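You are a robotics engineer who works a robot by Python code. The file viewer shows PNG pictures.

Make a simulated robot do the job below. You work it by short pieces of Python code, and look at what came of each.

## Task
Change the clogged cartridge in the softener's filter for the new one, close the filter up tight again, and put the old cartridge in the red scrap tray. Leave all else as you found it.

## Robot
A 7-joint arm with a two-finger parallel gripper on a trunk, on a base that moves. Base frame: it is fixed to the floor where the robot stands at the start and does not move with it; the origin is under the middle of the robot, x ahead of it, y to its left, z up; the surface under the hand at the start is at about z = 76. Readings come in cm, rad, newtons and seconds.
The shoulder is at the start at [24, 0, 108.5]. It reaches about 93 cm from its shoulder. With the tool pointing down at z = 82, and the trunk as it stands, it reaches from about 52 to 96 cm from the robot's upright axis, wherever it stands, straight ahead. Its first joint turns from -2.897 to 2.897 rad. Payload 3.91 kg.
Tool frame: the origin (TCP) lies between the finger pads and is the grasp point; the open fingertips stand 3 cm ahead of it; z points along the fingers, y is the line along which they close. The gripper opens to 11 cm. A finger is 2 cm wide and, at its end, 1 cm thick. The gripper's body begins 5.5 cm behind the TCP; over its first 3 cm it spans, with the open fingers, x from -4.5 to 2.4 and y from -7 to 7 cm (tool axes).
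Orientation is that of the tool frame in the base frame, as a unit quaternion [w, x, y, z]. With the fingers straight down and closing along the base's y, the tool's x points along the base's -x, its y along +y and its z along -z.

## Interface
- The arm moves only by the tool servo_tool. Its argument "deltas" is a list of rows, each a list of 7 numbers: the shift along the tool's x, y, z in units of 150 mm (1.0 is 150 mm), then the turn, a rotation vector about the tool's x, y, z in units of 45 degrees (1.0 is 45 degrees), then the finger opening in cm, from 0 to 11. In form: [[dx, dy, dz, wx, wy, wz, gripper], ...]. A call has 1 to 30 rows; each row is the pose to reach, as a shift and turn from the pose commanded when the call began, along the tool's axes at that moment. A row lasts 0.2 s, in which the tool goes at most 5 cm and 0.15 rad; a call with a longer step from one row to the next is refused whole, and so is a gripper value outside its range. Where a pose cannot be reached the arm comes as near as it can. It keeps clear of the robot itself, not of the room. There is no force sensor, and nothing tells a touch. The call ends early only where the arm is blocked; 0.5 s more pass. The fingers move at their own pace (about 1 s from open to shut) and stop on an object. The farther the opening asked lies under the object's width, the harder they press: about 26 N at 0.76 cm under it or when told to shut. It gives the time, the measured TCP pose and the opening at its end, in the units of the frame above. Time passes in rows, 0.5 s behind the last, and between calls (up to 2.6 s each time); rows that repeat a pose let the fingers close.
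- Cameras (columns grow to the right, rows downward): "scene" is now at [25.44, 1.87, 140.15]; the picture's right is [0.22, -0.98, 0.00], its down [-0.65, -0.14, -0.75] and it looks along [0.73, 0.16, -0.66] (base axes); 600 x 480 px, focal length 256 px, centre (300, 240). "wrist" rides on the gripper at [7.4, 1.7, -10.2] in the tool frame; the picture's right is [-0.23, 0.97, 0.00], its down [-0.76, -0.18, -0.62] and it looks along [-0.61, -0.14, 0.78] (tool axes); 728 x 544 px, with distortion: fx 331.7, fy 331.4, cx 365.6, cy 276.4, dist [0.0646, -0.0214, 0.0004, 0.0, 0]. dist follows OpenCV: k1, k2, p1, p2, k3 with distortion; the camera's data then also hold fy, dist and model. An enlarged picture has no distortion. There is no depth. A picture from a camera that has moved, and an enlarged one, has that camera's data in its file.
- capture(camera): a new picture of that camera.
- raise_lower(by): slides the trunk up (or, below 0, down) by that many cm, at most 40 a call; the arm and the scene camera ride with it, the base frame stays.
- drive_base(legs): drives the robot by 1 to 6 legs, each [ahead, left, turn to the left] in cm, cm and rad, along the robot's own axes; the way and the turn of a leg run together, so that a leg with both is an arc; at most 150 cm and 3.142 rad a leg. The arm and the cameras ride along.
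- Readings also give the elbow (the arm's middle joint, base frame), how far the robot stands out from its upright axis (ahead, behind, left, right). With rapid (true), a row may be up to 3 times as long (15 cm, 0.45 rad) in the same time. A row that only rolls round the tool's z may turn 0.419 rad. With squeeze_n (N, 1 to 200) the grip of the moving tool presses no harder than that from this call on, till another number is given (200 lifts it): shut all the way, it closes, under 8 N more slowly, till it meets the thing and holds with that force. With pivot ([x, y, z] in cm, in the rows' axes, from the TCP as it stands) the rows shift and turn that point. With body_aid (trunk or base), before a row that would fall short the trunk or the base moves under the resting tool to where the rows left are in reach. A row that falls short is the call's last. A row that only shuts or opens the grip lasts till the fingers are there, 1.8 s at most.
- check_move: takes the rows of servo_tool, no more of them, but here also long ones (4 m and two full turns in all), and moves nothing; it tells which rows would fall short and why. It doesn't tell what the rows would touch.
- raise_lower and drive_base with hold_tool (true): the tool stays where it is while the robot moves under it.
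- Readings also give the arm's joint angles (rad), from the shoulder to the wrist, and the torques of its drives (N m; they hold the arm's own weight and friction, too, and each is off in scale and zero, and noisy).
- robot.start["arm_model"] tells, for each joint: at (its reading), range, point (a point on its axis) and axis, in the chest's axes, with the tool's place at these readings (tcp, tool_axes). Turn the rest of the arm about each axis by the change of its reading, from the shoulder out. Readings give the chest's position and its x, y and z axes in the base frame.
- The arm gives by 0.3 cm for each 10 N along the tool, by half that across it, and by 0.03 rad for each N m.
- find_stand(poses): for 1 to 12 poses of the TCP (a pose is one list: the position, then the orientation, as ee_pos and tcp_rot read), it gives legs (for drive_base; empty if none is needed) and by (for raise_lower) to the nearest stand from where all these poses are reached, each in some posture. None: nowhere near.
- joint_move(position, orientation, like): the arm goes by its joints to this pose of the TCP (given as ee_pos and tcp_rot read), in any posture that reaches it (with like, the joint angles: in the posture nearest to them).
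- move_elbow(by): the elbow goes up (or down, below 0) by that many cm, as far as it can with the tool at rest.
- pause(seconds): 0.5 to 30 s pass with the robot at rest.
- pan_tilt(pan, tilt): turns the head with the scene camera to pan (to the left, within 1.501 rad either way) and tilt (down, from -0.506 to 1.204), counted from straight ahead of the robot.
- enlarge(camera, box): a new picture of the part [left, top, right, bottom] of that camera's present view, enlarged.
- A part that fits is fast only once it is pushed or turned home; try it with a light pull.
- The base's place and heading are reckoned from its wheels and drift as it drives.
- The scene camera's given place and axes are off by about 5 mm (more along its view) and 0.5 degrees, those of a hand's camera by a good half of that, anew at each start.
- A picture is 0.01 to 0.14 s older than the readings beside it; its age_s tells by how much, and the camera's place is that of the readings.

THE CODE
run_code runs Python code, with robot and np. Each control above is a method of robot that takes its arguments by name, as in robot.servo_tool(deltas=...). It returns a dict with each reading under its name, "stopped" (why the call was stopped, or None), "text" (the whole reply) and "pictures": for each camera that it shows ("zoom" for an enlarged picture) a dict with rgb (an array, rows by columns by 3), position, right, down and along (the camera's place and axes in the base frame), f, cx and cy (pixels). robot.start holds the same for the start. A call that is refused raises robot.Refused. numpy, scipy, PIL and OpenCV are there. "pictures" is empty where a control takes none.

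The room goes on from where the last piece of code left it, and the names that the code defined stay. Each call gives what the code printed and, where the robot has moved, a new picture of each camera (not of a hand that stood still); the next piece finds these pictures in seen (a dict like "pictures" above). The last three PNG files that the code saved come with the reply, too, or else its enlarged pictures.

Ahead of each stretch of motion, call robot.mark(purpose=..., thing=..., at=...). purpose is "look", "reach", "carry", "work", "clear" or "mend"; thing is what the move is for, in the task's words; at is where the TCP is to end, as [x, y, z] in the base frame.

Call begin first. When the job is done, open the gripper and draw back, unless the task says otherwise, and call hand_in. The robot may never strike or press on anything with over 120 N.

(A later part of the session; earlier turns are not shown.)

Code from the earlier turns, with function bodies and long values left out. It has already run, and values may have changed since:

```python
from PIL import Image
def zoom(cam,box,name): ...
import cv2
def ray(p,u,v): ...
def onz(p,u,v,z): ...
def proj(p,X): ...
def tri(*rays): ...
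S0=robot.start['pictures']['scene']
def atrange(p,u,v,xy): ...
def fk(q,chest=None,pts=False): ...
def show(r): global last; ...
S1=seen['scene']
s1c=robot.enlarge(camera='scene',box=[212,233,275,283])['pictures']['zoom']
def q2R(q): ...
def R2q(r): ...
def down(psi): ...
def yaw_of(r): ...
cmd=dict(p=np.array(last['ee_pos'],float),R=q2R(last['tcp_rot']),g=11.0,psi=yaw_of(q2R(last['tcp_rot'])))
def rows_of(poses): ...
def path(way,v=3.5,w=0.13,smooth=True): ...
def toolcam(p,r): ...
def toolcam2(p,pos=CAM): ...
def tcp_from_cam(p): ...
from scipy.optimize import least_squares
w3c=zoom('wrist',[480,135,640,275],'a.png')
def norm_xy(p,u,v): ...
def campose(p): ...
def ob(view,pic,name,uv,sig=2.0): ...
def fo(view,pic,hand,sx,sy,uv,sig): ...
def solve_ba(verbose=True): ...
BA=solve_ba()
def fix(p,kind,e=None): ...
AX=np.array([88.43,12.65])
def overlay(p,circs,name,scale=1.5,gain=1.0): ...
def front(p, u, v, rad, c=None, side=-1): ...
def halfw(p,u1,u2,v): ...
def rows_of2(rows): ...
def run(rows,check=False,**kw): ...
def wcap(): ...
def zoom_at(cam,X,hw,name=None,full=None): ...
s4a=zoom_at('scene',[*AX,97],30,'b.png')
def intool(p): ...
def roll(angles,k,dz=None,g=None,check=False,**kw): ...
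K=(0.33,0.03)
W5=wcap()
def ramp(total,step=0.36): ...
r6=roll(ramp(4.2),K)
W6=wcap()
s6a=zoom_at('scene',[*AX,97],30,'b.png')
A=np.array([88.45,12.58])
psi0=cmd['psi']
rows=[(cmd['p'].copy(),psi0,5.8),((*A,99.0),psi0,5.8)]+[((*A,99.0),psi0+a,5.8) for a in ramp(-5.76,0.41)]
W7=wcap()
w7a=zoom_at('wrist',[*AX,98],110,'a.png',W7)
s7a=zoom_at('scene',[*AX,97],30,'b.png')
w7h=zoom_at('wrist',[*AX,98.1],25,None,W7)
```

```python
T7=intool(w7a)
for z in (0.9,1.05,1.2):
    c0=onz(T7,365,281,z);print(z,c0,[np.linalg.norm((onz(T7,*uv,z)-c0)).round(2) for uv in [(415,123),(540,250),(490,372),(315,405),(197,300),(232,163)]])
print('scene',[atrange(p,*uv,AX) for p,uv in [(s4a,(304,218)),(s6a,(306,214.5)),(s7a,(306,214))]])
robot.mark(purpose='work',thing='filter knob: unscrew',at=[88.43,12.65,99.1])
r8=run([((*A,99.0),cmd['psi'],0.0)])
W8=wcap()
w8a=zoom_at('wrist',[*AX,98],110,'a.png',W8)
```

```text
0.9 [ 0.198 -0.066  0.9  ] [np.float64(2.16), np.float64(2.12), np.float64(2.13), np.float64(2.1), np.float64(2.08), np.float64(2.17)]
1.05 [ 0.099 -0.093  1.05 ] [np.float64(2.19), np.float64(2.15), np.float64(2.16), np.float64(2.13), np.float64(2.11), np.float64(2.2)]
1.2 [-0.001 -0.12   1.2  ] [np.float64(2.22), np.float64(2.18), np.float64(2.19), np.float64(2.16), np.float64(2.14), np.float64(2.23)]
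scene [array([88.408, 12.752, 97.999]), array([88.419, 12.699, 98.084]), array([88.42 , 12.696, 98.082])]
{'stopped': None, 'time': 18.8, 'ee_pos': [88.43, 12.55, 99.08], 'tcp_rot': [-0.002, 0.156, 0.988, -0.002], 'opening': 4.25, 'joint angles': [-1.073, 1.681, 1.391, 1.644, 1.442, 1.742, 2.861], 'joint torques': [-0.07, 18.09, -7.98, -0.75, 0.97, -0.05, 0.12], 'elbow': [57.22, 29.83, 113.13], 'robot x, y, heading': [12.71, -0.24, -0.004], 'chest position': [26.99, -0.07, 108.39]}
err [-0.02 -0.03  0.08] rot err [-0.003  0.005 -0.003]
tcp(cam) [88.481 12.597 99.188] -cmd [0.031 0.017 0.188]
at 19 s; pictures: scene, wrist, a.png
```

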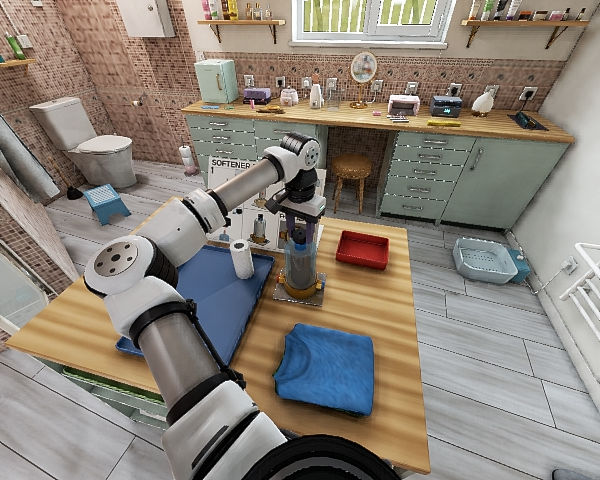

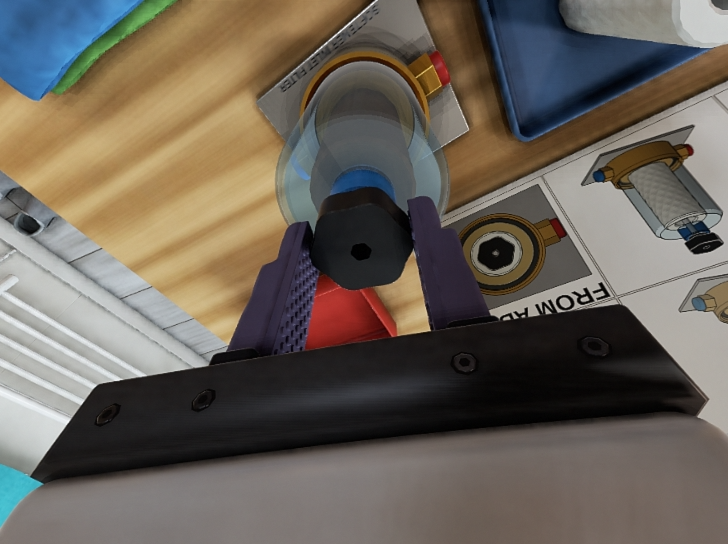

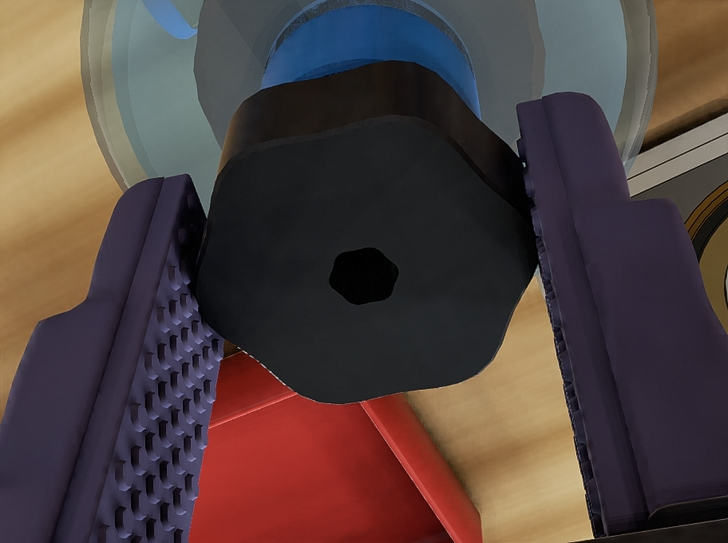

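```python
def hole_center(p,guess,rad=45,thr=None):
    g=cv2.GaussianBlur(p['rgb'].astype(np.float32).mean(2),(0,0),1.0)
    u,v=int(guess[0]),int(guess[1]);sub=g[v-rad:v+rad,u-rad:u+rad]
    lo=np.percentile(sub,3);hi=np.percentile(sub,70);m=(sub<(lo+hi)/2).astype(np.uint8)
    n,lab,st,cen=cv2.connectedComponentsWithStats(m)
    k=1+np.argmin([np.hypot(*(c-rad))+(1e3 if s[4]<60 else 0) for c,s in zip(cen[1:],st[1:])])
    return cen[k]+[u-rad,v-rad],st[k]
hc,st=hole_center(w8a,(364,276),60);print(hc,st,onz(intool(w8a),*hc,1.05))
r9=roll(ramp(5.76,0.40),(0.08,0.0))
W9=wcap()
w9a=zoom_at('wrist',[*AX,98],110,'a.png',W9)
s9a=zoom_at('scene',[*AX,97],30,'b.png')
hc,st=hole_center(s9a,(306,208),30);print(hc,st,atrange(s9a,*hc,AX))
```

```text
[363.23  275.619] [  25   32   70   57 2968] [0.105 0.008 1.05 ]
{'stopped': None, 'time': 22.5, 'ee_pos': [88.37, 12.55, 99.27], 'tcp_rot': [-0.001, 0.405, 0.915, 0.0], 'opening': 4.25, 'joint angles': [-1.086, 1.979, 1.667, 1.642, 1.164, 1.457, -2.824], 'joint torques': [0.96, 15.98, -5.68, -1.38, 0.06, 0.02, 0.08], 'elbow': [55.85, 27.56, 122.4], 'robot x, y, heading': [12.71, -0.24, -0.002], 'chest position': [26.99, -0.05, 108.44]}
err [-0.058  0.005  0.27 ] rot err [ 0.001  0.002 -0.   ]
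tcp(cam) [88.476 12.51  99.218] -cmd [ 0.049 -0.036  0.218]
[292.642 202.848] [   0    0   39   46 1043] [88.343 13.035 98.52 ]
at 22 s; pictures: scene, wrist, a.png, b.png
```

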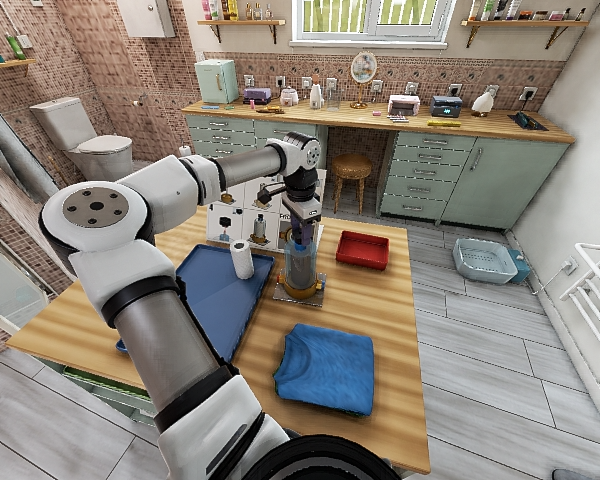

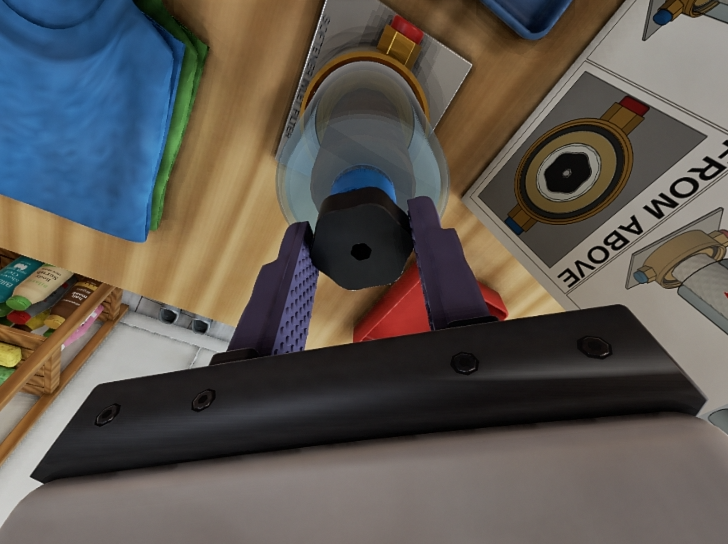

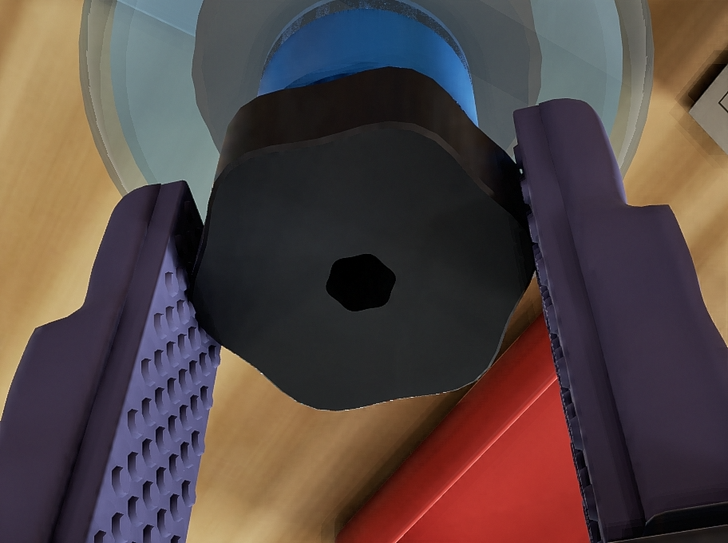

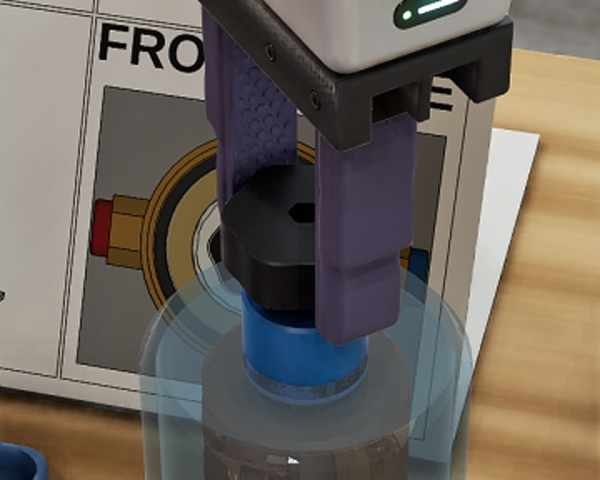

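```python
def shift_between(a,b,box):
    l,t,r_,b_=box
    ga=cv2.GaussianBlur(a['rgb'].astype(np.float32).mean(2),(0,0),1.5);gb=cv2.GaussianBlur(b['rgb'].astype(np.float32).mean(2),(0,0),1.5)
    T=ga[t:b_,l:r_];m=14;S=gb[t-m:b_+m,l-m:r_+m]
    c=cv2.matchTemplate(S,T,cv2.TM_CCOEFF_NORMED);_,mx,_,(x,y)=cv2.minMaxLoc(c)
    def sub(f0,f1,f2): return 0.5*(f0-f2)/(f0-2*f1+f2)
    try: return np.array([x-m+sub(*c[y,x-1:x+2]),y-m+sub(*c[y-1:y+2,x])]),mx
    except Exception: return np.array([x-m,y-m]),mx
for n,p in (('s6',s6a),('s7',s7a),('s9',s9a)):
    print(n,p['cx'],p['cy'],'card',shift_between(s4a,p,(60,190,140,300)),'neck',shift_between(s4a,p,(235,345,315,410)),'hole',shift_between(s4a,p,(280,200,312,236)))
im=np.hstack([cv2.resize(np.clip((p['rgb'][150:420,200:400]/255.)**0.6*300,0,255).astype(np.uint8),None,fx=2,fy=2,interpolation=cv2.INTER_CUBIC) for p in (s4a,s7a,s9a)])
Image.fromarray(im).save('a.png')
w9h=zoom_at('wrist',[*AX,98.1],25,None,W9)
Image.fromarray(np.clip((w9h['rgb']/255.)**0.5*1.6*255,0,255).astype(np.uint8)).save('c.png')
```

```text
s6 300.0 280.0 card (array([ 0.17 , -0.137], dtype=float32), 0.9986563324928284) neck (array([-0.531, -0.236], dtype=float32), 0.9173486828804016) hole (array([ 0.928, -3.73 ], dtype=float32), 0.9005696773529053)
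s7 300.0 280.0 card (array([ 0.106, -0.347], dtype=float32), 0.998992383480072) neck (array([-1.671, -1.941], dtype=float32), 0.8643993139266968) hole (array([ 0.193, -3.569], dtype=float32), 0.9702234268188477)
s9 300.0 280.0 card (array([-0.03 ,  0.511], dtype=float32), 0.99908047914505) neck (array([-0.933, -0.051], dtype=float32), 0.9489277601242065) hole (array([ 0.308, -5.699], dtype=float32), 0.9576892852783203)
at 22 s; pictures: a.png, c.png
```

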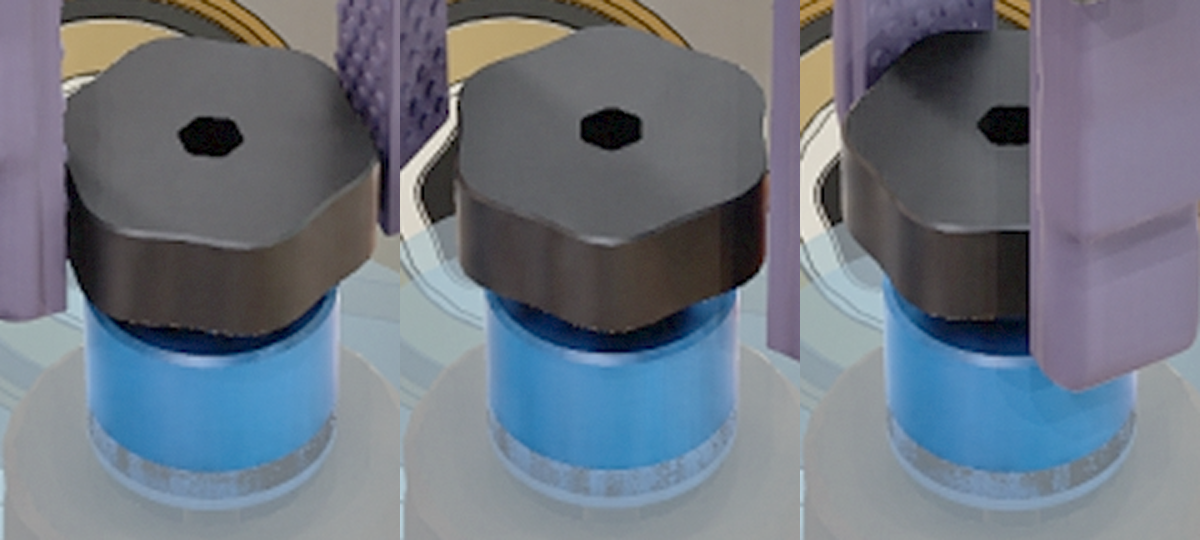

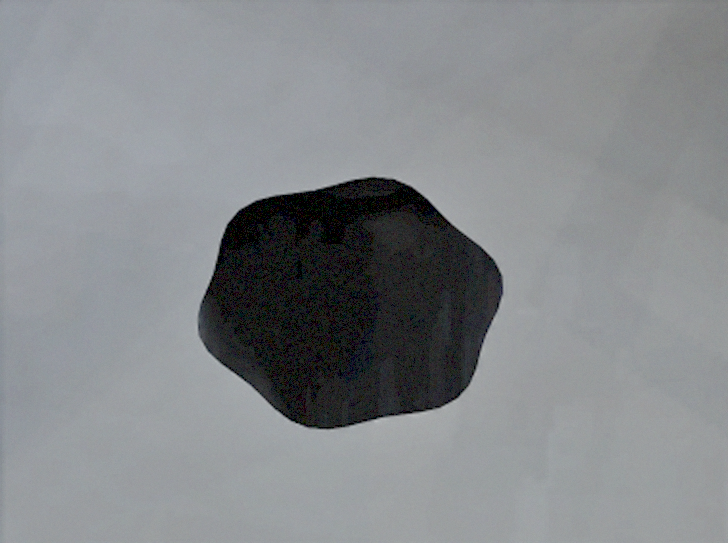

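```python
TURN=4.9+5.76   # total unscrewed so far, rad
PITCH=0.125
PSI_A=cmd['psi']-5.76;PSI_B=cmd['psi']
def knob_rise():
    p=zoom_at('scene',[*AX,97],30)
    return p
def rewind_and_grip(z,psi_to):
    psi0=cmd['psi']
    rr=ramp(psi_to-psi0,0.41)
    rows=[(cmd['p'].copy(),psi0,5.6),((*A,z),psi0+np.sign(rr[0])*0.13,5.6)]
    rr=ramp(psi_to-rows[-1][1],0.41)
    n=int(np.ceil(abs(psi_to-rows[-1][1])/0.41))+0
    v=np.ones(n+1);v[0]=0.75;v[-1]=0.4
    s=np.cumsum(v)/v.sum()*(psi_to-rows[-1][1]);b=rows[-1][1]
    rows+=[((*A,z),b+a,5.6) for a in s]+[((*A,z),psi_to,0.0)]
    return run(rows)
def stroke(total,dz,**kw):
    psi0=cmd['psi'];p=cmd['p']+[0,0,dz];sg=np.sign(total)
    rows=[(p,psi0+sg*0.12,0.0)]
    n=int(np.ceil((abs(total)-0.12)/0.40))
    v=np.ones(n+1);v[0]=0.7;v[-1]=0.45
    rows+=[(p,psi0+sg*0.12+a,0.0) for a in np.cumsum(v)/v.sum()*(total-sg*0.12)]
    return run(rows,**kw)
robot.mark(purpose='work',thing='filter knob: unscrew',at=[88.43,12.65,99.4])
rewind_and_grip(98.9+TURN/2/np.pi*PITCH,PSI_A)
sA=zoom_at('scene',[*AX,97],30,'a.png')
r10=stroke(5.76,0.35);TURN+=5.76
sB=zoom_at('scene',[*AX,97],30,'b.png')
for p in (sA,sB): print('card',shift_between(s4a,p,(60,190,140,300)),'hole',shift_between(s9a,p,(280,198,312,230)))
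print('expected px from s9',-5.76/2/np.pi*PITCH*30)
```

```text
{'stopped': None, 'time': 27.9, 'ee_pos': [88.36, 12.57, 99.27], 'tcp_rot': [0.001, 0.154, 0.988, 0.0], 'opening': 4.27, 'joint angles': [-1.077, 1.695, 1.393, 1.646, 1.433, 1.737, 2.859], 'joint torques': [0.06, 18.09, -7.75, -0.78, 0.39, 0.5, 0.16], 'elbow': [57.07, 29.53, 113.4], 'robot x, y, heading': [12.71, -0.24, -0.002], 'chest position': [26.95, -0.15, 108.2]}
err [-0.09  -0.01   0.158] rot err [-0.    -0.002  0.001]
{'stopped': None, 'time': 31.7, 'ee_pos': [88.31, 12.64, 99.29], 'tcp_rot': [0.0, 0.404, 0.915, -0.001], 'opening': 4.27, 'joint angles': [-1.094, 1.936, 1.621, 1.648, 1.21, 1.494, -2.845], 'joint torques': [0.0, 19.12, -8.8, -3.42, 0.35, 0.09, 0.15], 'elbow': [55.66, 27.82, 121.0], 'robot x, y, heading': [12.71, -0.24, -0.004], 'chest position': [27.03, -0.1, 108.7]}
err [-0.14   0.06  -0.172] rot err [-0.002  0.001  0.002]
card (array([-1.067,  2.872], dtype=float32), 0.9987025856971741) hole (array([-0.795, -0.174], dtype=float32), 0.9511372447013855)
card (array([-0.127,  1.875], dtype=float32), 0.9992249608039856) hole (array([-1.051, -1.115], dtype=float32), 0.9846703410148621)
expected px from s9 -3.437746770784939
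at 32 s; pictures: scene, wrist, a.png, b.png
```

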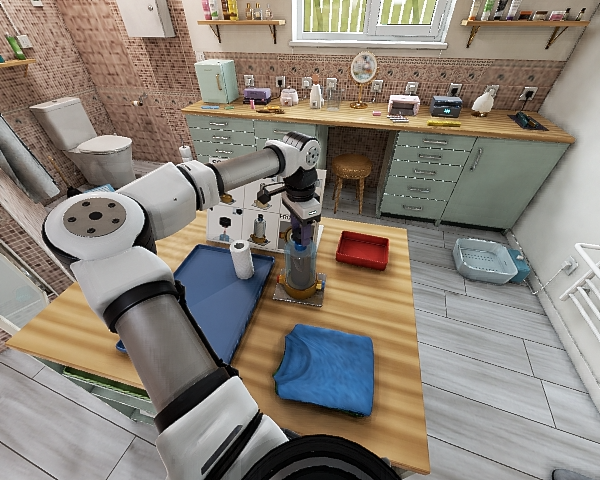

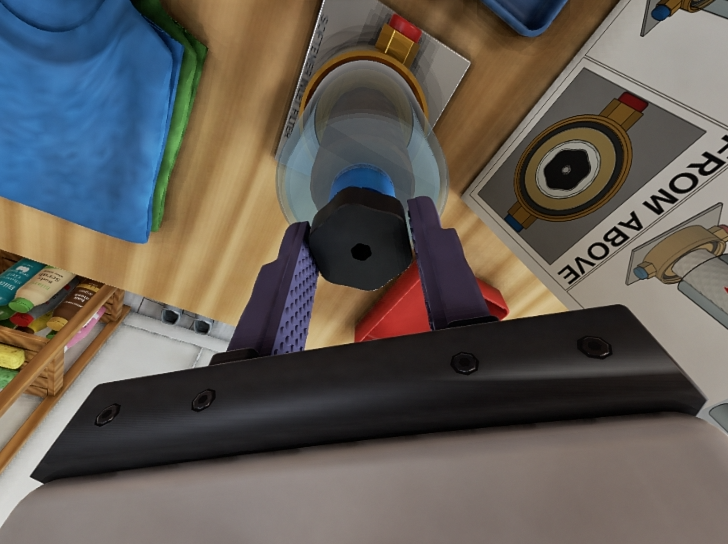

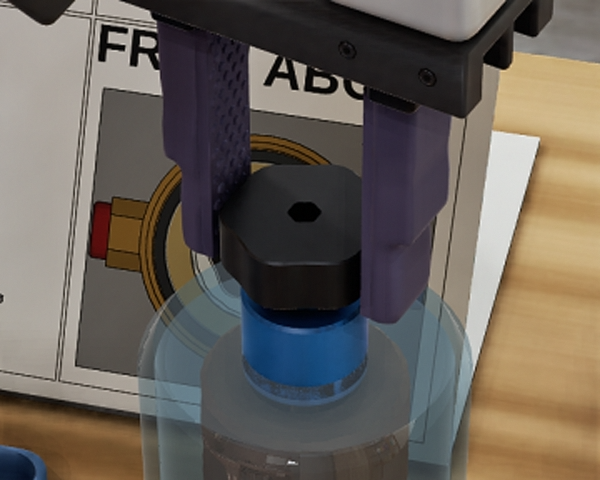

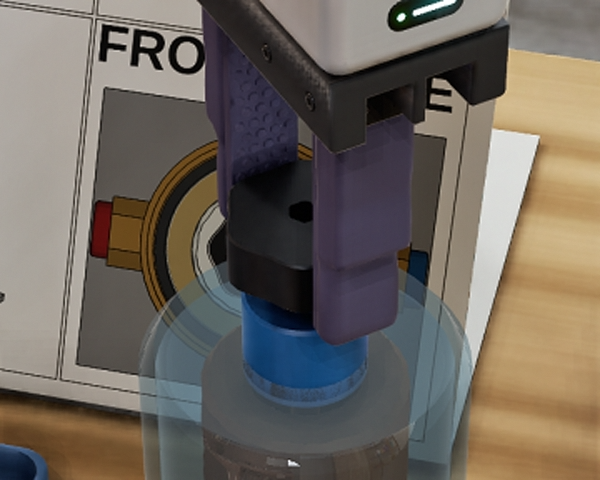

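```python
def rise(p,ref=None):
    n,q1=shift_between(s9a,p,(238,352,310,412));h,q2=shift_between(s9a,p,(280,198,311,230))
    return (n[1]-h[1])/30.,q1,q2
def wrench(r):
    # vertical force estimate from torques of joints 2..4 relative to a free pose at the same joint angles
    return np.array(r['joint torques'])
print('after 3',rise(sB),'before',rise(sA))
rewind_and_grip(98.9+TURN/2/np.pi*PITCH,PSI_A)
r11=stroke(5.76,0.4);TURN+=5.76
sB=zoom_at('scene',[*AX,97],30,'b.png')
print('turns',TURN/2/np.pi,'rise',rise(sB),'expected',(TURN-10.66)/2/np.pi*PITCH)
```

```text
after 3 (np.float32(0.10487197), 0.8482895493507385, 0.985666036605835) before (np.float32(0.03245962), 0.9011130332946777, 0.9497388601303101)
{'stopped': None, 'time': 36.8, 'ee_pos': [88.35, 12.7, 99.31], 'tcp_rot': [-0.002, 0.153, 0.988, -0.001], 'opening': 4.27, 'joint angles': [-1.068, 1.674, 1.381, 1.639, 1.449, 1.754, 2.854], 'joint torques': [0.47, 18.09, -8.02, -1.39, 0.8, 0.02, 0.08], 'elbow': [57.3, 29.42, 112.86], 'robot x, y, heading': [12.71, -0.24, -0.002], 'chest position': [27.07, -0.2, 108.49]}
err [-0.1    0.12   0.083] rot err [-0.001  0.004  0.003]
{'stopped': None, 'time': 40.7, 'ee_pos': [88.35, 12.54, 99.42], 'tcp_rot': [-0.001, 0.405, 0.914, -0.002], 'opening': 4.27, 'joint angles': [-1.089, 1.955, 1.637, 1.644, 1.189, 1.484, -2.834], 'joint torques': [-0.84, 18.94, -9.68, -3.84, 0.34, 0.31, 0.07], 'elbow': [55.64, 27.88, 122.1], 'robot x, y, heading': [12.75, -0.1, -0.003], 'chest position': [26.91, -0.14, 108.59]}
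err [-0.1   -0.04  -0.207] rot err [-0.003  0.003 -0.001]
turns 3.5300566377782387 rise (np.float32(0.247854), 0.8674404621124268, 0.9909716248512268) expected 0.22918311805232927
at 41 s; pictures: scene, wrist, b.png
```

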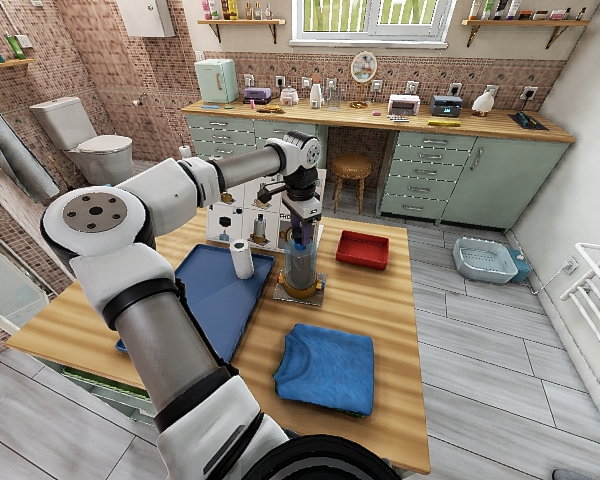

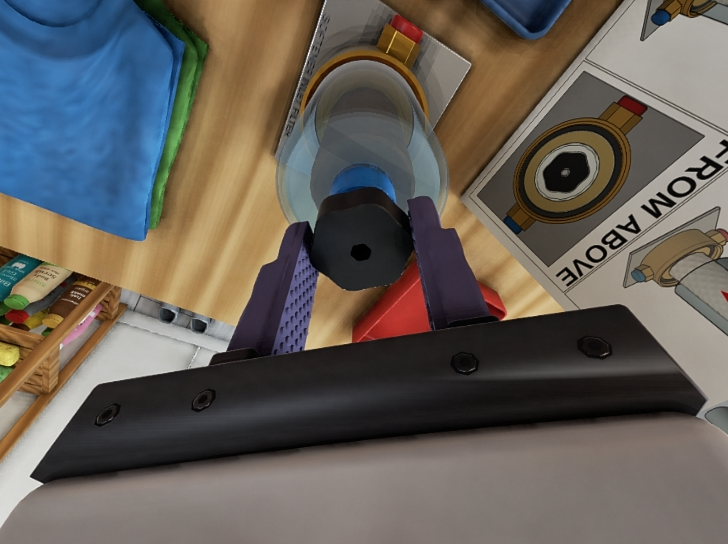

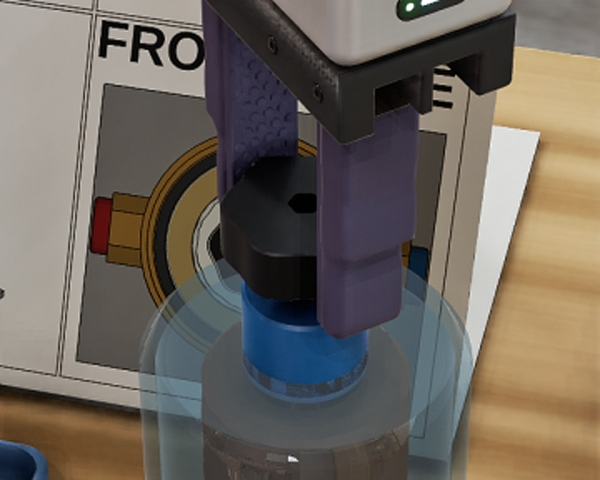

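```python
def rise2(p):
    exp=(TURN-10.66)/2/np.pi*PITCH
    n,q1=shift_between(s9a,p,(238,362,310,412))
    k=int(round(exp*30))
    pp=dict(rgb=np.roll(p['rgb'],k,axis=0))
    h,q2=shift_between(s9a,pp,(280,198,311,230))
    return (n[1]-h[1]+k)/30.,exp,q1,q2
import io,contextlib
def quiet(f,*a,**k):
    b=io.StringIO()
    with contextlib.redirect_stdout(b): r=f(*a,**k)
    if r['stopped'] or 'TEXT' in b.getvalue(): print(b.getvalue())
    return r
def off_strokes(n):
    global TURN
    for i in range(n):
        ra=quiet(rewind_and_grip,98.9+TURN/2/np.pi*PITCH,PSI_A)
        if ra['stopped'] or not 4.1<ra['opening']<4.4: print('grip?',ra['text']);return
        r=quiet(stroke,5.76,0.4);TURN+=5.76
        s=zoom_at('scene',[*AX,97],30,'b.png');m=rise2(s)
        print('turns %.2f'%(TURN/2/np.pi),np.round(m,2),'err',np.array(r['ee_pos'])-cmd['p'],r['joint torques'],r['robot x, y, heading'])
        if r['stopped'] or abs(m[0]-m[1])>0.13 or r['joint torques'][3]>-2.2: print('stop');return
off_strokes(3)
```

```text
turns 4.45 [0.68 0.34 0.83 0.98] err [-0.08   0.07   0.199] [1.8, 16.28, -7.55, -2.45, 0.03, 0.1, 0.18] [12.74, -0.1, -0.003]
stop
at 50 s; pictures: scene, wrist, b.png
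```

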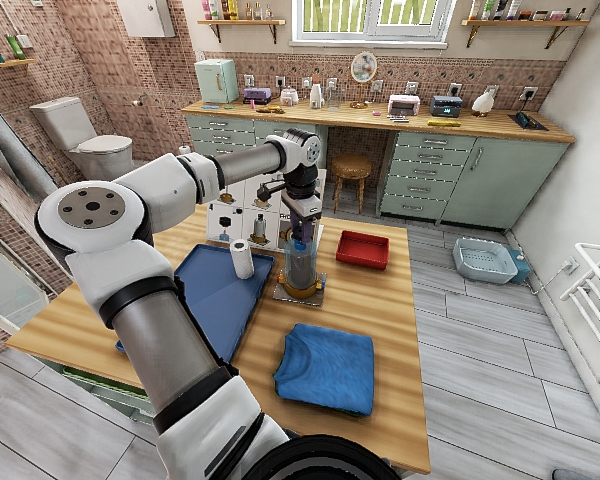

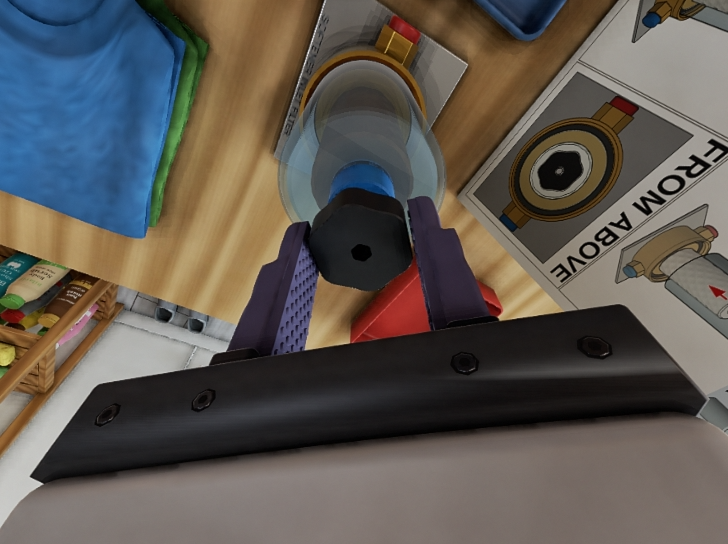

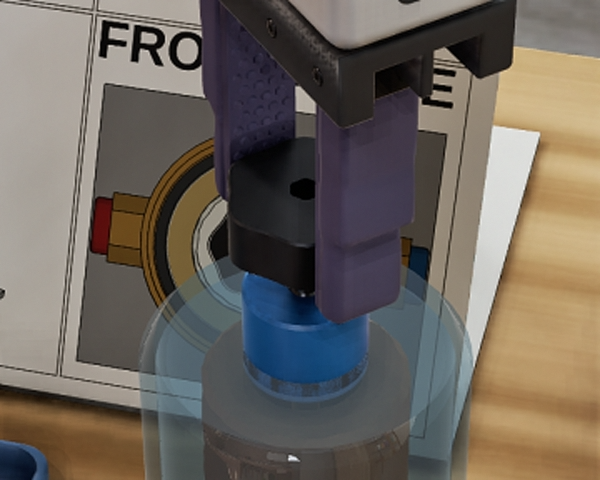

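```python
CN=np.array([89.68,31.51])
FS0=fix(S0,'s');FS1=fix(S1,'s')
print('card top right',tri(ray(FS0,332,153),ray(FS1,326,169)))
print('card bottom right',onz(FS1,311,256,76.2),'left',onz(FS1,207,240,76.2))
F1c=fix(s1c,'s');F3c=fix(w3c,'w',BA['v']['W3'])
print('cart base front (scene)',front(F1c,320,440,2.8,CN))
overlay(F1c,[(*CN,89.0,2.9),(*CN,89.0,1.4),(*CN,76.5,2.9)],'a.png',1.5)
overlay(F3c,[(*CN,89.0,2.9),(*CN,89.0,1.4),(*CN,76.5,2.9)],'b.png',1.5)
for n,uv in dict(NR=(229,366),NL=(116,349),FR=(275,257),FL=(197,244)).items(): print(n,onz(FS1,*uv,77.5))
hc,st=hole_center(w:=zoom_at('wrist',[*AX,98.9],110),(362,272),60);print(hc,onz(intool(w),*hc,1.05))
```

```text
card top right (array([115.754,  10.227, 102.949]), [np.float64(0.00539355119404286), np.float64(0.005393551194034422)])
card bottom right [102.248  11.973  76.2  ] left [102.406  52.131  76.2  ]
cart base front (scene) [87.062 30.516 76.832]
NR [60.486 24.278 77.5  ]
NL [58.346 53.875 77.5  ]
FR [97.903 23.853 77.5  ]
FL [98.345 53.656 77.5  ]
[367.693 265.535] [0.06  0.012 1.05 ]
at 50 s; pictures: a.png, b.png
```

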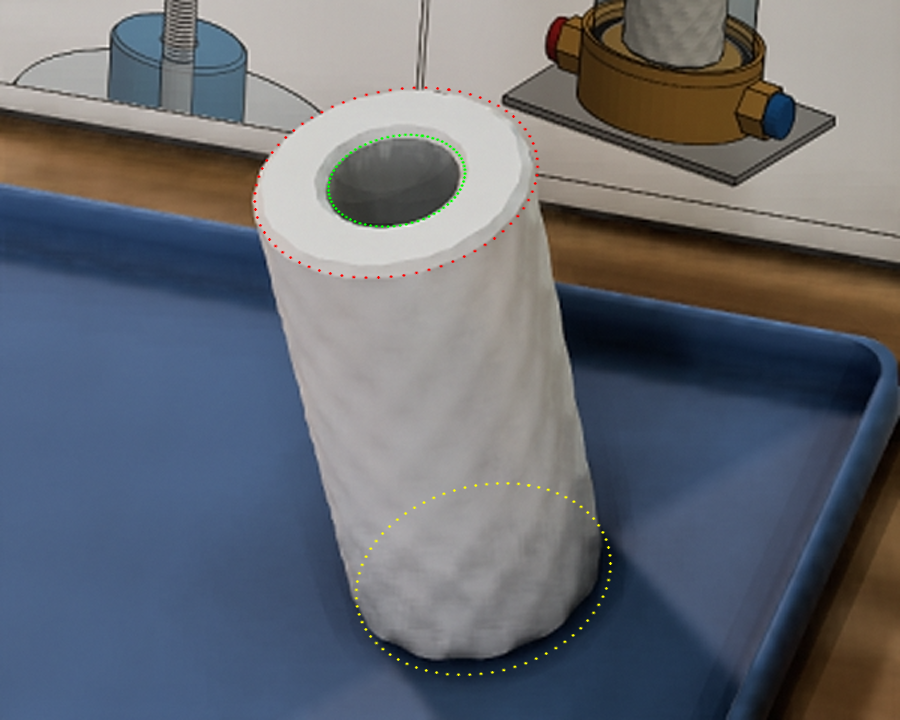

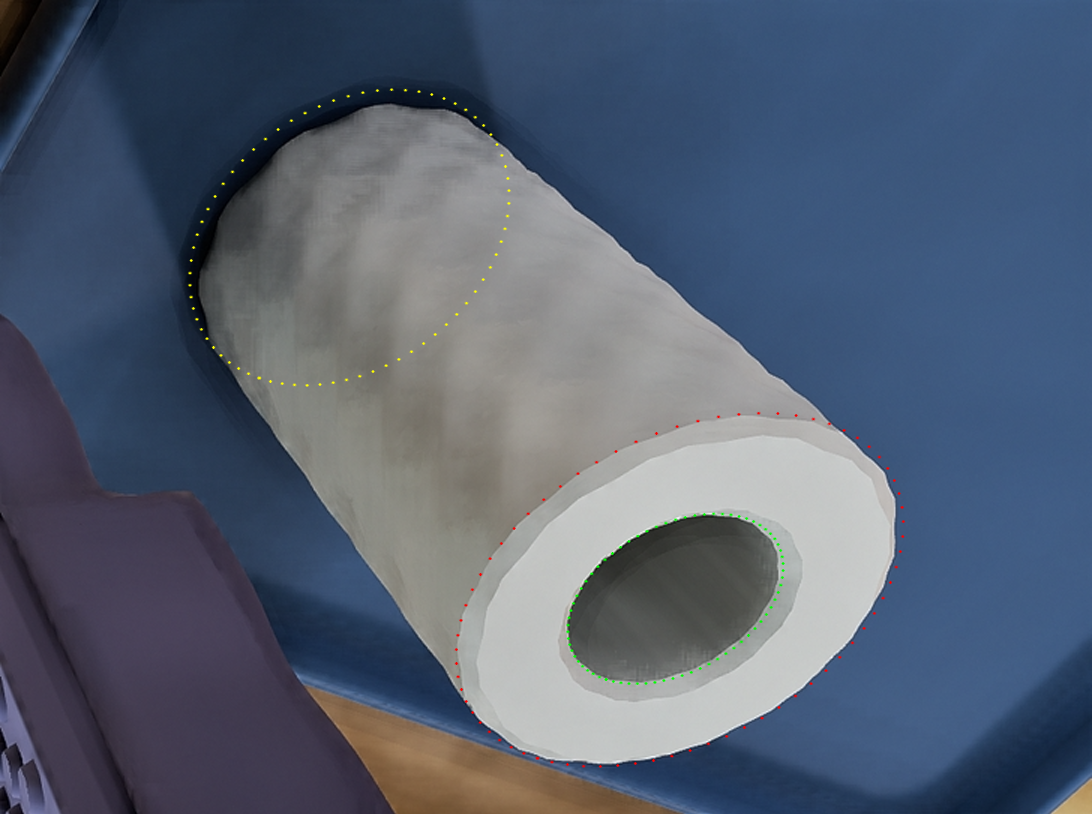

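```python
KP=np.array([67.5,32.0])
robot.mark(purpose='carry',thing='filter knob to the blue tray',at=[*KP,79.9])
rows=[((*A,100.7),5.45,0.0),((*A,102.5),5.40,0.0)]
sv=dict(cmd);cmd.update(p=np.array([*A,102.5]),psi=5.40)
rows+=path([((86,14.8,103.3),5.27,0),((77,23.5,100),4.85,0),((69,30.6,89),4.35,0),((*KP,83),4.15,0),((*KP,80.8),4.15,0)],v=4.0,w=0.135)
cmd.update(sv)
rows+=[((*KP,80.15),4.15,0.0),((*KP,79.75),4.15,0.0)]
print(len(rows))
r12=run(rows,check=True)
W12=wcap()
w12a=zoom_at('wrist',[*KP,78.9],130,'a.png',W12)
s12a=zoom_at('scene',[*AX,96],30,'b.png')
```

```text
16
check: every row is in reach
{'stopped': None, 'time': 53.4, 'ee_pos': [67.38, 32.11, 79.95], 'tcp_rot': [-0.001, 0.875, 0.484, 0.001], 'opening': 4.25, 'joint angles': [-1.806, 1.557, 1.772, 1.993, 1.669, 1.395, -1.211], 'joint torques': [2.0, 14.07, -6.6, 1.1, 0.09, -0.39, 0.17], 'elbow': [31.69, 35.92, 107.2], 'robot x, y, heading': [12.74, -0.1, -0.003], 'chest position': [26.95, -0.06, 108.4]}
err [-0.12  0.11  0.2 ] rot err [ 0.003 -0.001  0.002]
tcp(cam) [67.385 32.006 80.194] -cmd [-0.115  0.006  0.444]
at 53 s; pictures: scene, wrist, a.png, b.png
```

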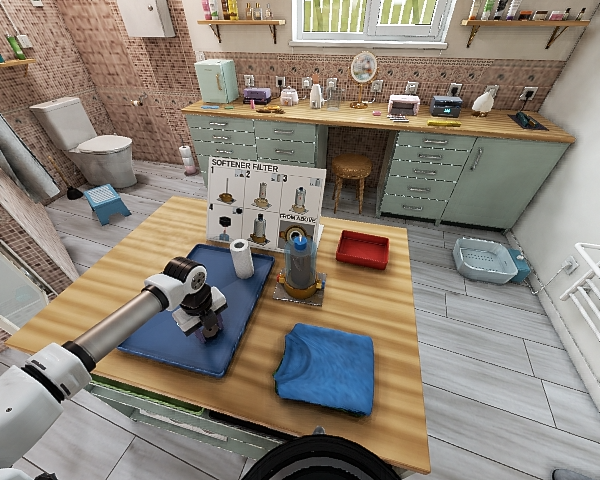

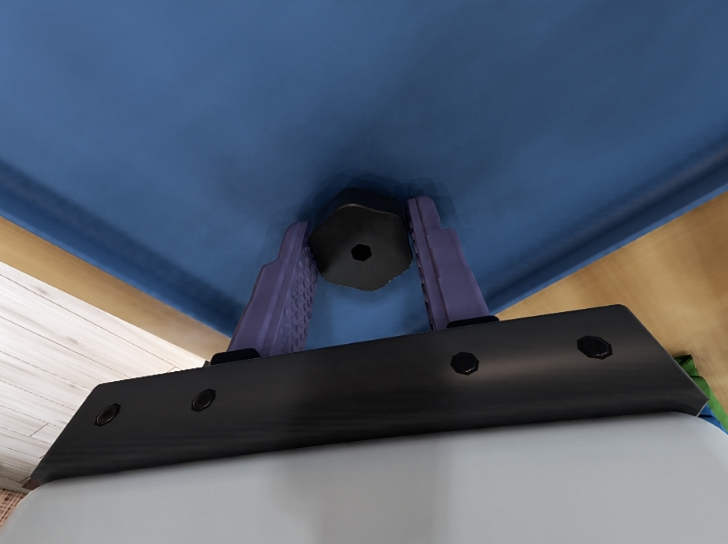

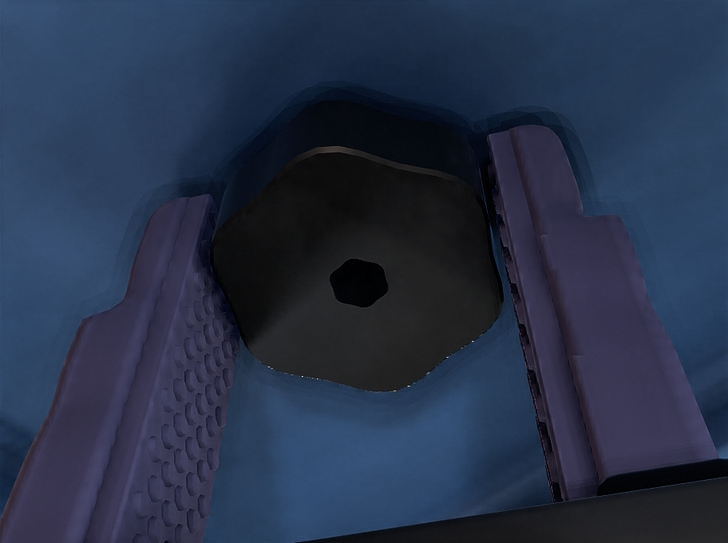

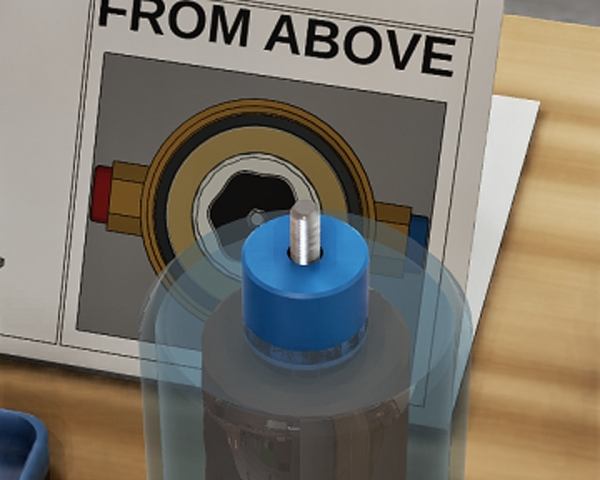

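```python
zoom('scene',[203,150,333,254],'a.png')
zoom('scene',[205,160,265,208],'b.png')
s12k=zoom_at('scene',[*KP,79],35,'c.png')
print('rod tip',atrange(s12a,304.5,207,AX),'neck top',atrange(s12a,305.5,255,AX))
```

```text
rod tip [88.412 12.732 97.181] neck top [88.417 12.71  95.504]
at 53 s; pictures: a.png, b.png, c.png
```

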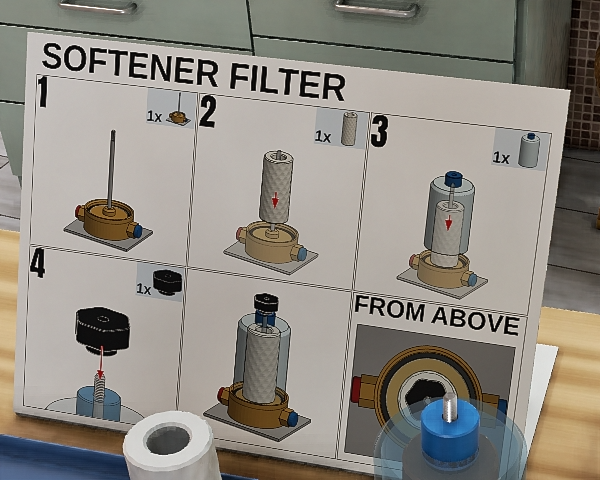

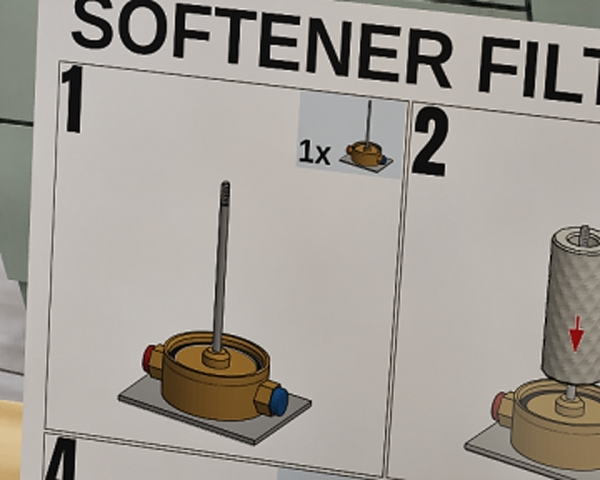

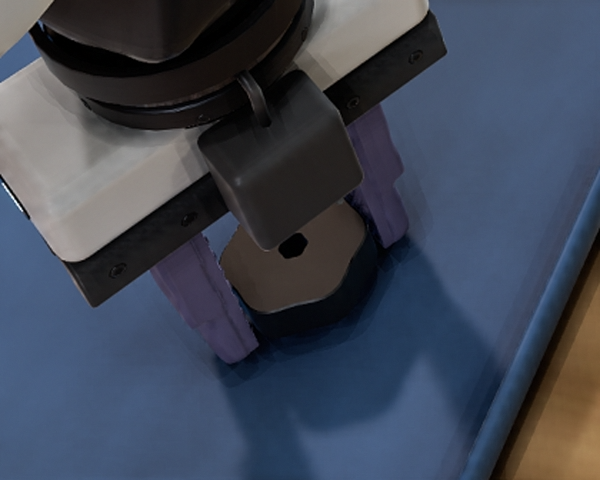

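```python
def chain(first,way,last_rows=(),**kw):
    """explicit first rows, then a smooth path, then explicit last rows"""
    sv=dict(cmd)
    if first: cmd.update(p=np.array(first[-1][0],float),psi=first[-1][1],g=first[-1][2])
    mid=path(way,**kw);cmd.update(sv)
    return list(first)+mid+list(last_rows)
robot.mark(purpose='clear',thing='filter knob',at=[*KP,83])
r13=run([((*KP,79.75),4.15,6.0)])
W13=wcap();w13a=zoom_at('wrist',[*KP,78.9],130,'c.png',W13)
hc,st=hole_center(w13a,(359,283),55);print('knob in tool after release',hc,onz(intool(w13a),*hc,1.05))
robot.mark(purpose='reach',thing='filter bowl',at=[88.43,12.65,96.8])
PS=3.35
rows=chain([((*KP,81.5),4.15,6.0)],[((68.5,31,86),4.05,6.0),((76,24,98),3.7,6.0),((85,16,102.6),3.42,6.0),((*A,102),PS,6.0),((*A,96.7),PS,6.0)],v=4.0)
r14=run(rows,check=True)
W14=wcap()
w14a=zoom_at('wrist',[*AX,95.5],110,'a.png',W14)
s14a=zoom_at('scene',[*AX,95],30,'b.png')
```

```text
{'stopped': None, 'time': 54.1, 'ee_pos': [67.37, 32.28, 79.78], 'tcp_rot': [-0.001, 0.875, 0.484, 0.001], 'opening': 5.96, 'joint angles': [-1.806, 1.555, 1.775, 1.993, 1.672, 1.391, -1.213], 'joint torques': [1.06, 15.17, -8.03, 1.85, 0.0, -0.06, 0.13], 'elbow': [31.93, 35.42, 107.41], 'robot x, y, heading': [12.74, -0.1, -0.003], 'chest position': [26.99, -0.04, 108.37]}
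err [-0.13  0.28  0.03] rot err [ 0.003 -0.001  0.002]
tcp(cam) [67.464 32.206 79.895] -cmd [-0.036  0.206  0.145]
knob in tool after release [353.635 270.434] [-0.109 -0.024  1.05 ]
check: every row is in reach
{'stopped': None, 'time': 57.5, 'ee_pos': [88.53, 12.7, 96.89], 'tcp_rot': [-0.001, 0.994, 0.106, 0.0], 'opening': 5.96, 'joint angles': [-1.089, 1.758, 1.522, 1.658, 1.382, 1.604, -0.796], 'joint torques': [1.08, 17.46, -8.33, -0.2, -0.01, -0.03, 0.15], 'elbow': [56.62, 29.47, 115.44], 'robot x, y, heading': [12.74, -0.1, -0.003], 'chest position': [27.09, -0.11, 108.6]}
err [0.08 0.12 0.19] rot err [0.002 0.    0.004]
tcp(cam) [88.63  12.818 96.881] -cmd [0.18  0.238 0.181]
at 57 s; pictures: scene, wrist, c.png, a.png, b.png
```

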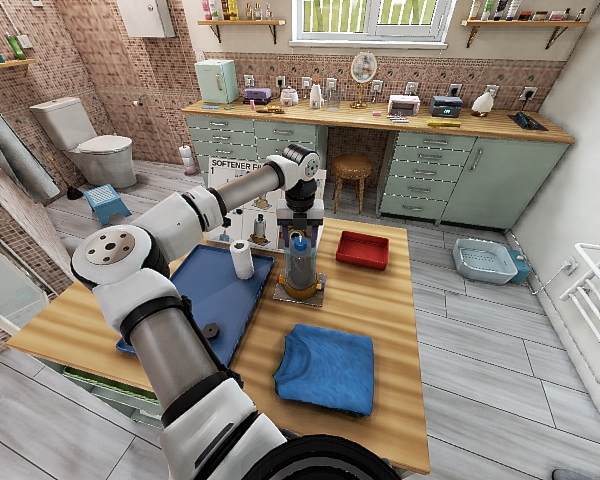

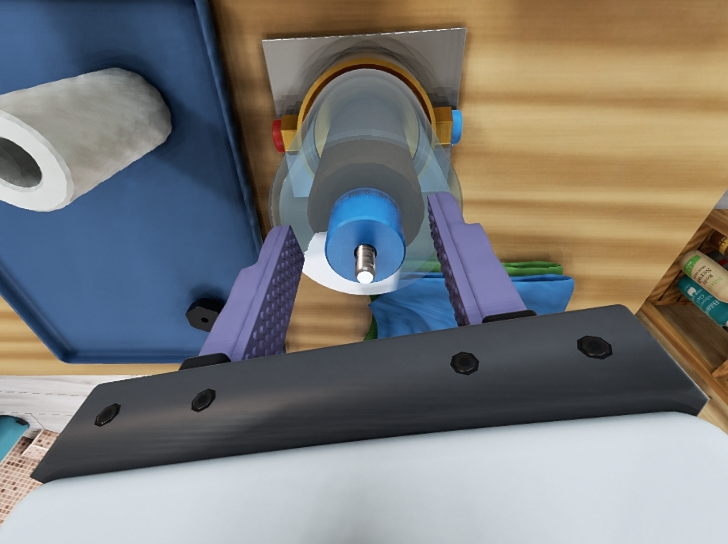

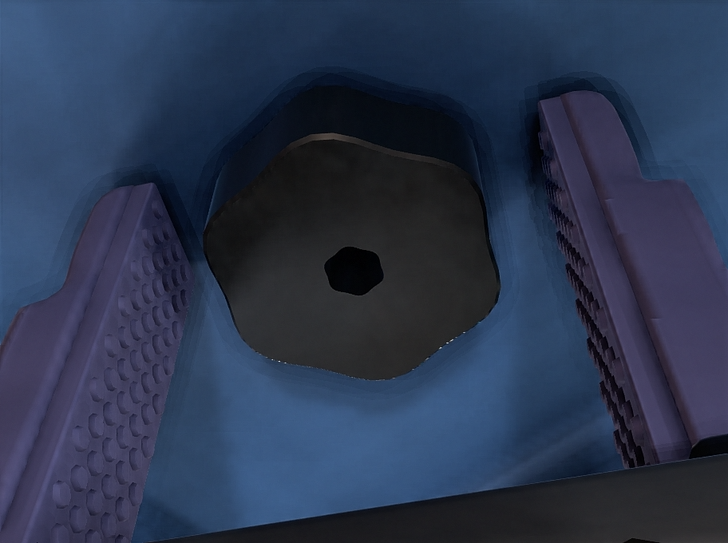

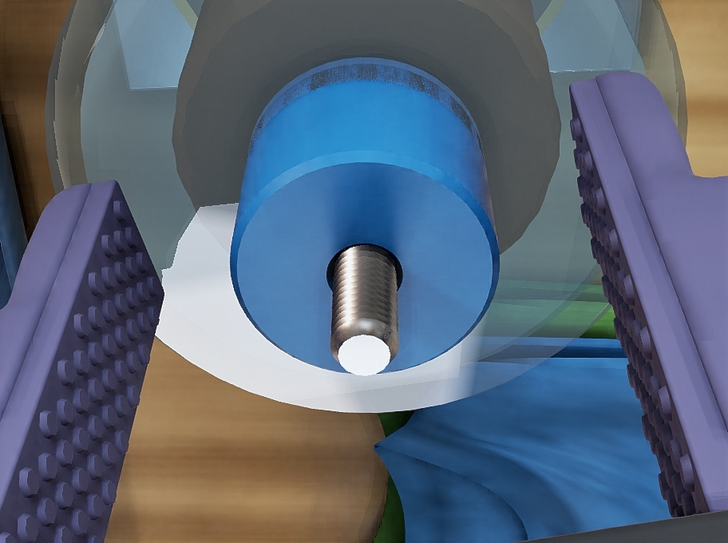

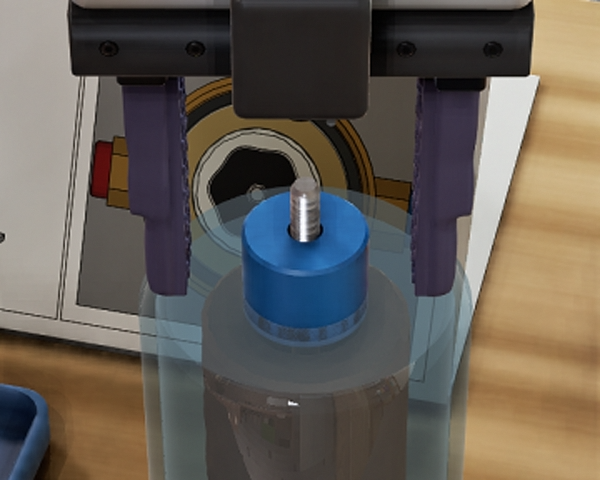

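```python
print('rod tip',tri(ray(w14a,364,355),ray(s14a,304.5,186)))
print('neck top',tri(ray(w14a,365,268),ray(s14a,305.5,233)))
T14=intool(w14a)
for z in (1.2,1.35,1.5):
    pts=np.array([onz(T14,*uv,z) for uv in [(238,265),(494,265),(366,163),(300,358),(440,354)]])[:,:2]
    f=least_squares(lambda c:np.linalg.norm(pts-c[:2],axis=1)-c[2],[0,0,1.6]);print(z,f.x,onz(T14,365,268,z))
for z in (-0.45,-0.3,-0.15): print(z,onz(T14,364,355,z))
t14,R14=tcp_from_cam(W14);print(R14.inv().apply(np.array([*AX,97.2])-t14))
w14b=zoom_at('wrist',[*AX,79],120,'a.png',W14)
```

```text
rod tip (array([88.413, 12.706, 97.12 ]), [np.float64(0.041643668860185265), np.float64(0.04164366886018857)])
neck top (array([88.466, 12.699, 95.424]), [np.float64(0.037887767275968494), np.float64(0.03788776727596709)])
1.2 [-0.135  0.151  1.587] [-0.019  0.165  1.2  ]
1.35 [-0.236  0.128  1.608] [-0.119  0.141  1.35 ]
1.5 [-0.337  0.104  1.629] [-0.219  0.118  1.5  ]
-0.45 [-0.072  0.143 -0.45 ]
-0.3 [-0.189  0.115 -0.3  ]
-0.15 [-0.307  0.087 -0.15 ]
[-0.231  0.12  -0.32 ]
at 57 s; pictures: a.png
```

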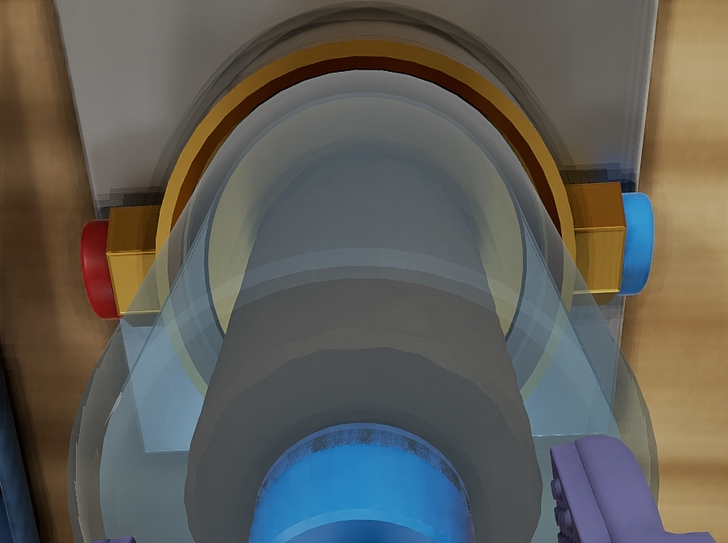

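```python
A2=np.array([88.29,12.45])
robot.mark(purpose='reach',thing='filter bowl',at=[88.43,12.65,96.8])
r15=run([((*A2,96.7),PS,4.6),((*A2,96.7),PS,0.0)])
W15=wcap()
w15a=zoom_at('wrist',[*AX,95.5],110,'a.png',W15)
w15b=zoom_at('wrist',[*AX,79],120,None,W15)
s15a=zoom_at('scene',[*AX,95],30,None)
if 3.0<r15['opening']<3.6:
    robot.mark(purpose='work',thing='filter bowl: lift off',at=[88.43,12.65,116])
    zs=[97.0,97.5,98.3,99.5,101.2,103.5,106.3,109.3,112.2,114.5,115.8]
    r16=run([((*A2,z),PS,0.0) for z in zs],check=True)
    W16=wcap()
    w16a=zoom_at('wrist',[*AX,105],140,'b.png',W16)
    s16a=zoom_at('scene',[*AX,98],75,'c.png')
```

```text
{'stopped': None, 'time': 58.3, 'ee_pos': [88.29, 12.67, 96.84], 'tcp_rot': [-0.003, 0.995, 0.104, 0.0], 'opening': 3.31, 'joint angles': [-1.093, 1.759, 1.52, 1.67, 1.382, 1.606, -0.796], 'joint torques': [1.78, 16.37, -7.28, -0.36, -0.19, 0.16, 0.17], 'elbow': [56.42, 29.48, 115.65], 'robot x, y, heading': [12.74, -0.1, -0.003], 'chest position': [27.08, -0.12, 108.6]}
err [0.   0.22 0.14] rot err [ 0.006  0.001 -0.   ]
tcp(cam) [88.453 12.64  96.9  ] -cmd [0.163 0.19  0.2  ]
check: every row is in reach
{'stopped': None, 'time': 60.9, 'ee_pos': [88.34, 12.5, 116.0], 'tcp_rot': [-0.002, 0.994, 0.105, -0.001], 'opening': 3.31, 'joint angles': [-1.019, 2.002, 1.312, 1.391, 1.176, 1.881, -0.702], 'joint torques': [1.48, 17.54, -7.7, -1.46, 0.02, -0.04, 0.16], 'elbow': [56.63, 25.63, 124.21], 'robot x, y, heading': [12.74, -0.1, -0.003], 'chest position': [27.05, -0.13, 108.39]}
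err [0.05 0.05 0.2 ] rot err [0.004 0.002 0.002]
tcp(cam) [ 88.319  12.515 116.045] -cmd [0.029 0.065 0.245]
at 61 s; pictures: scene, wrist, a.png, b.png, c.png
```

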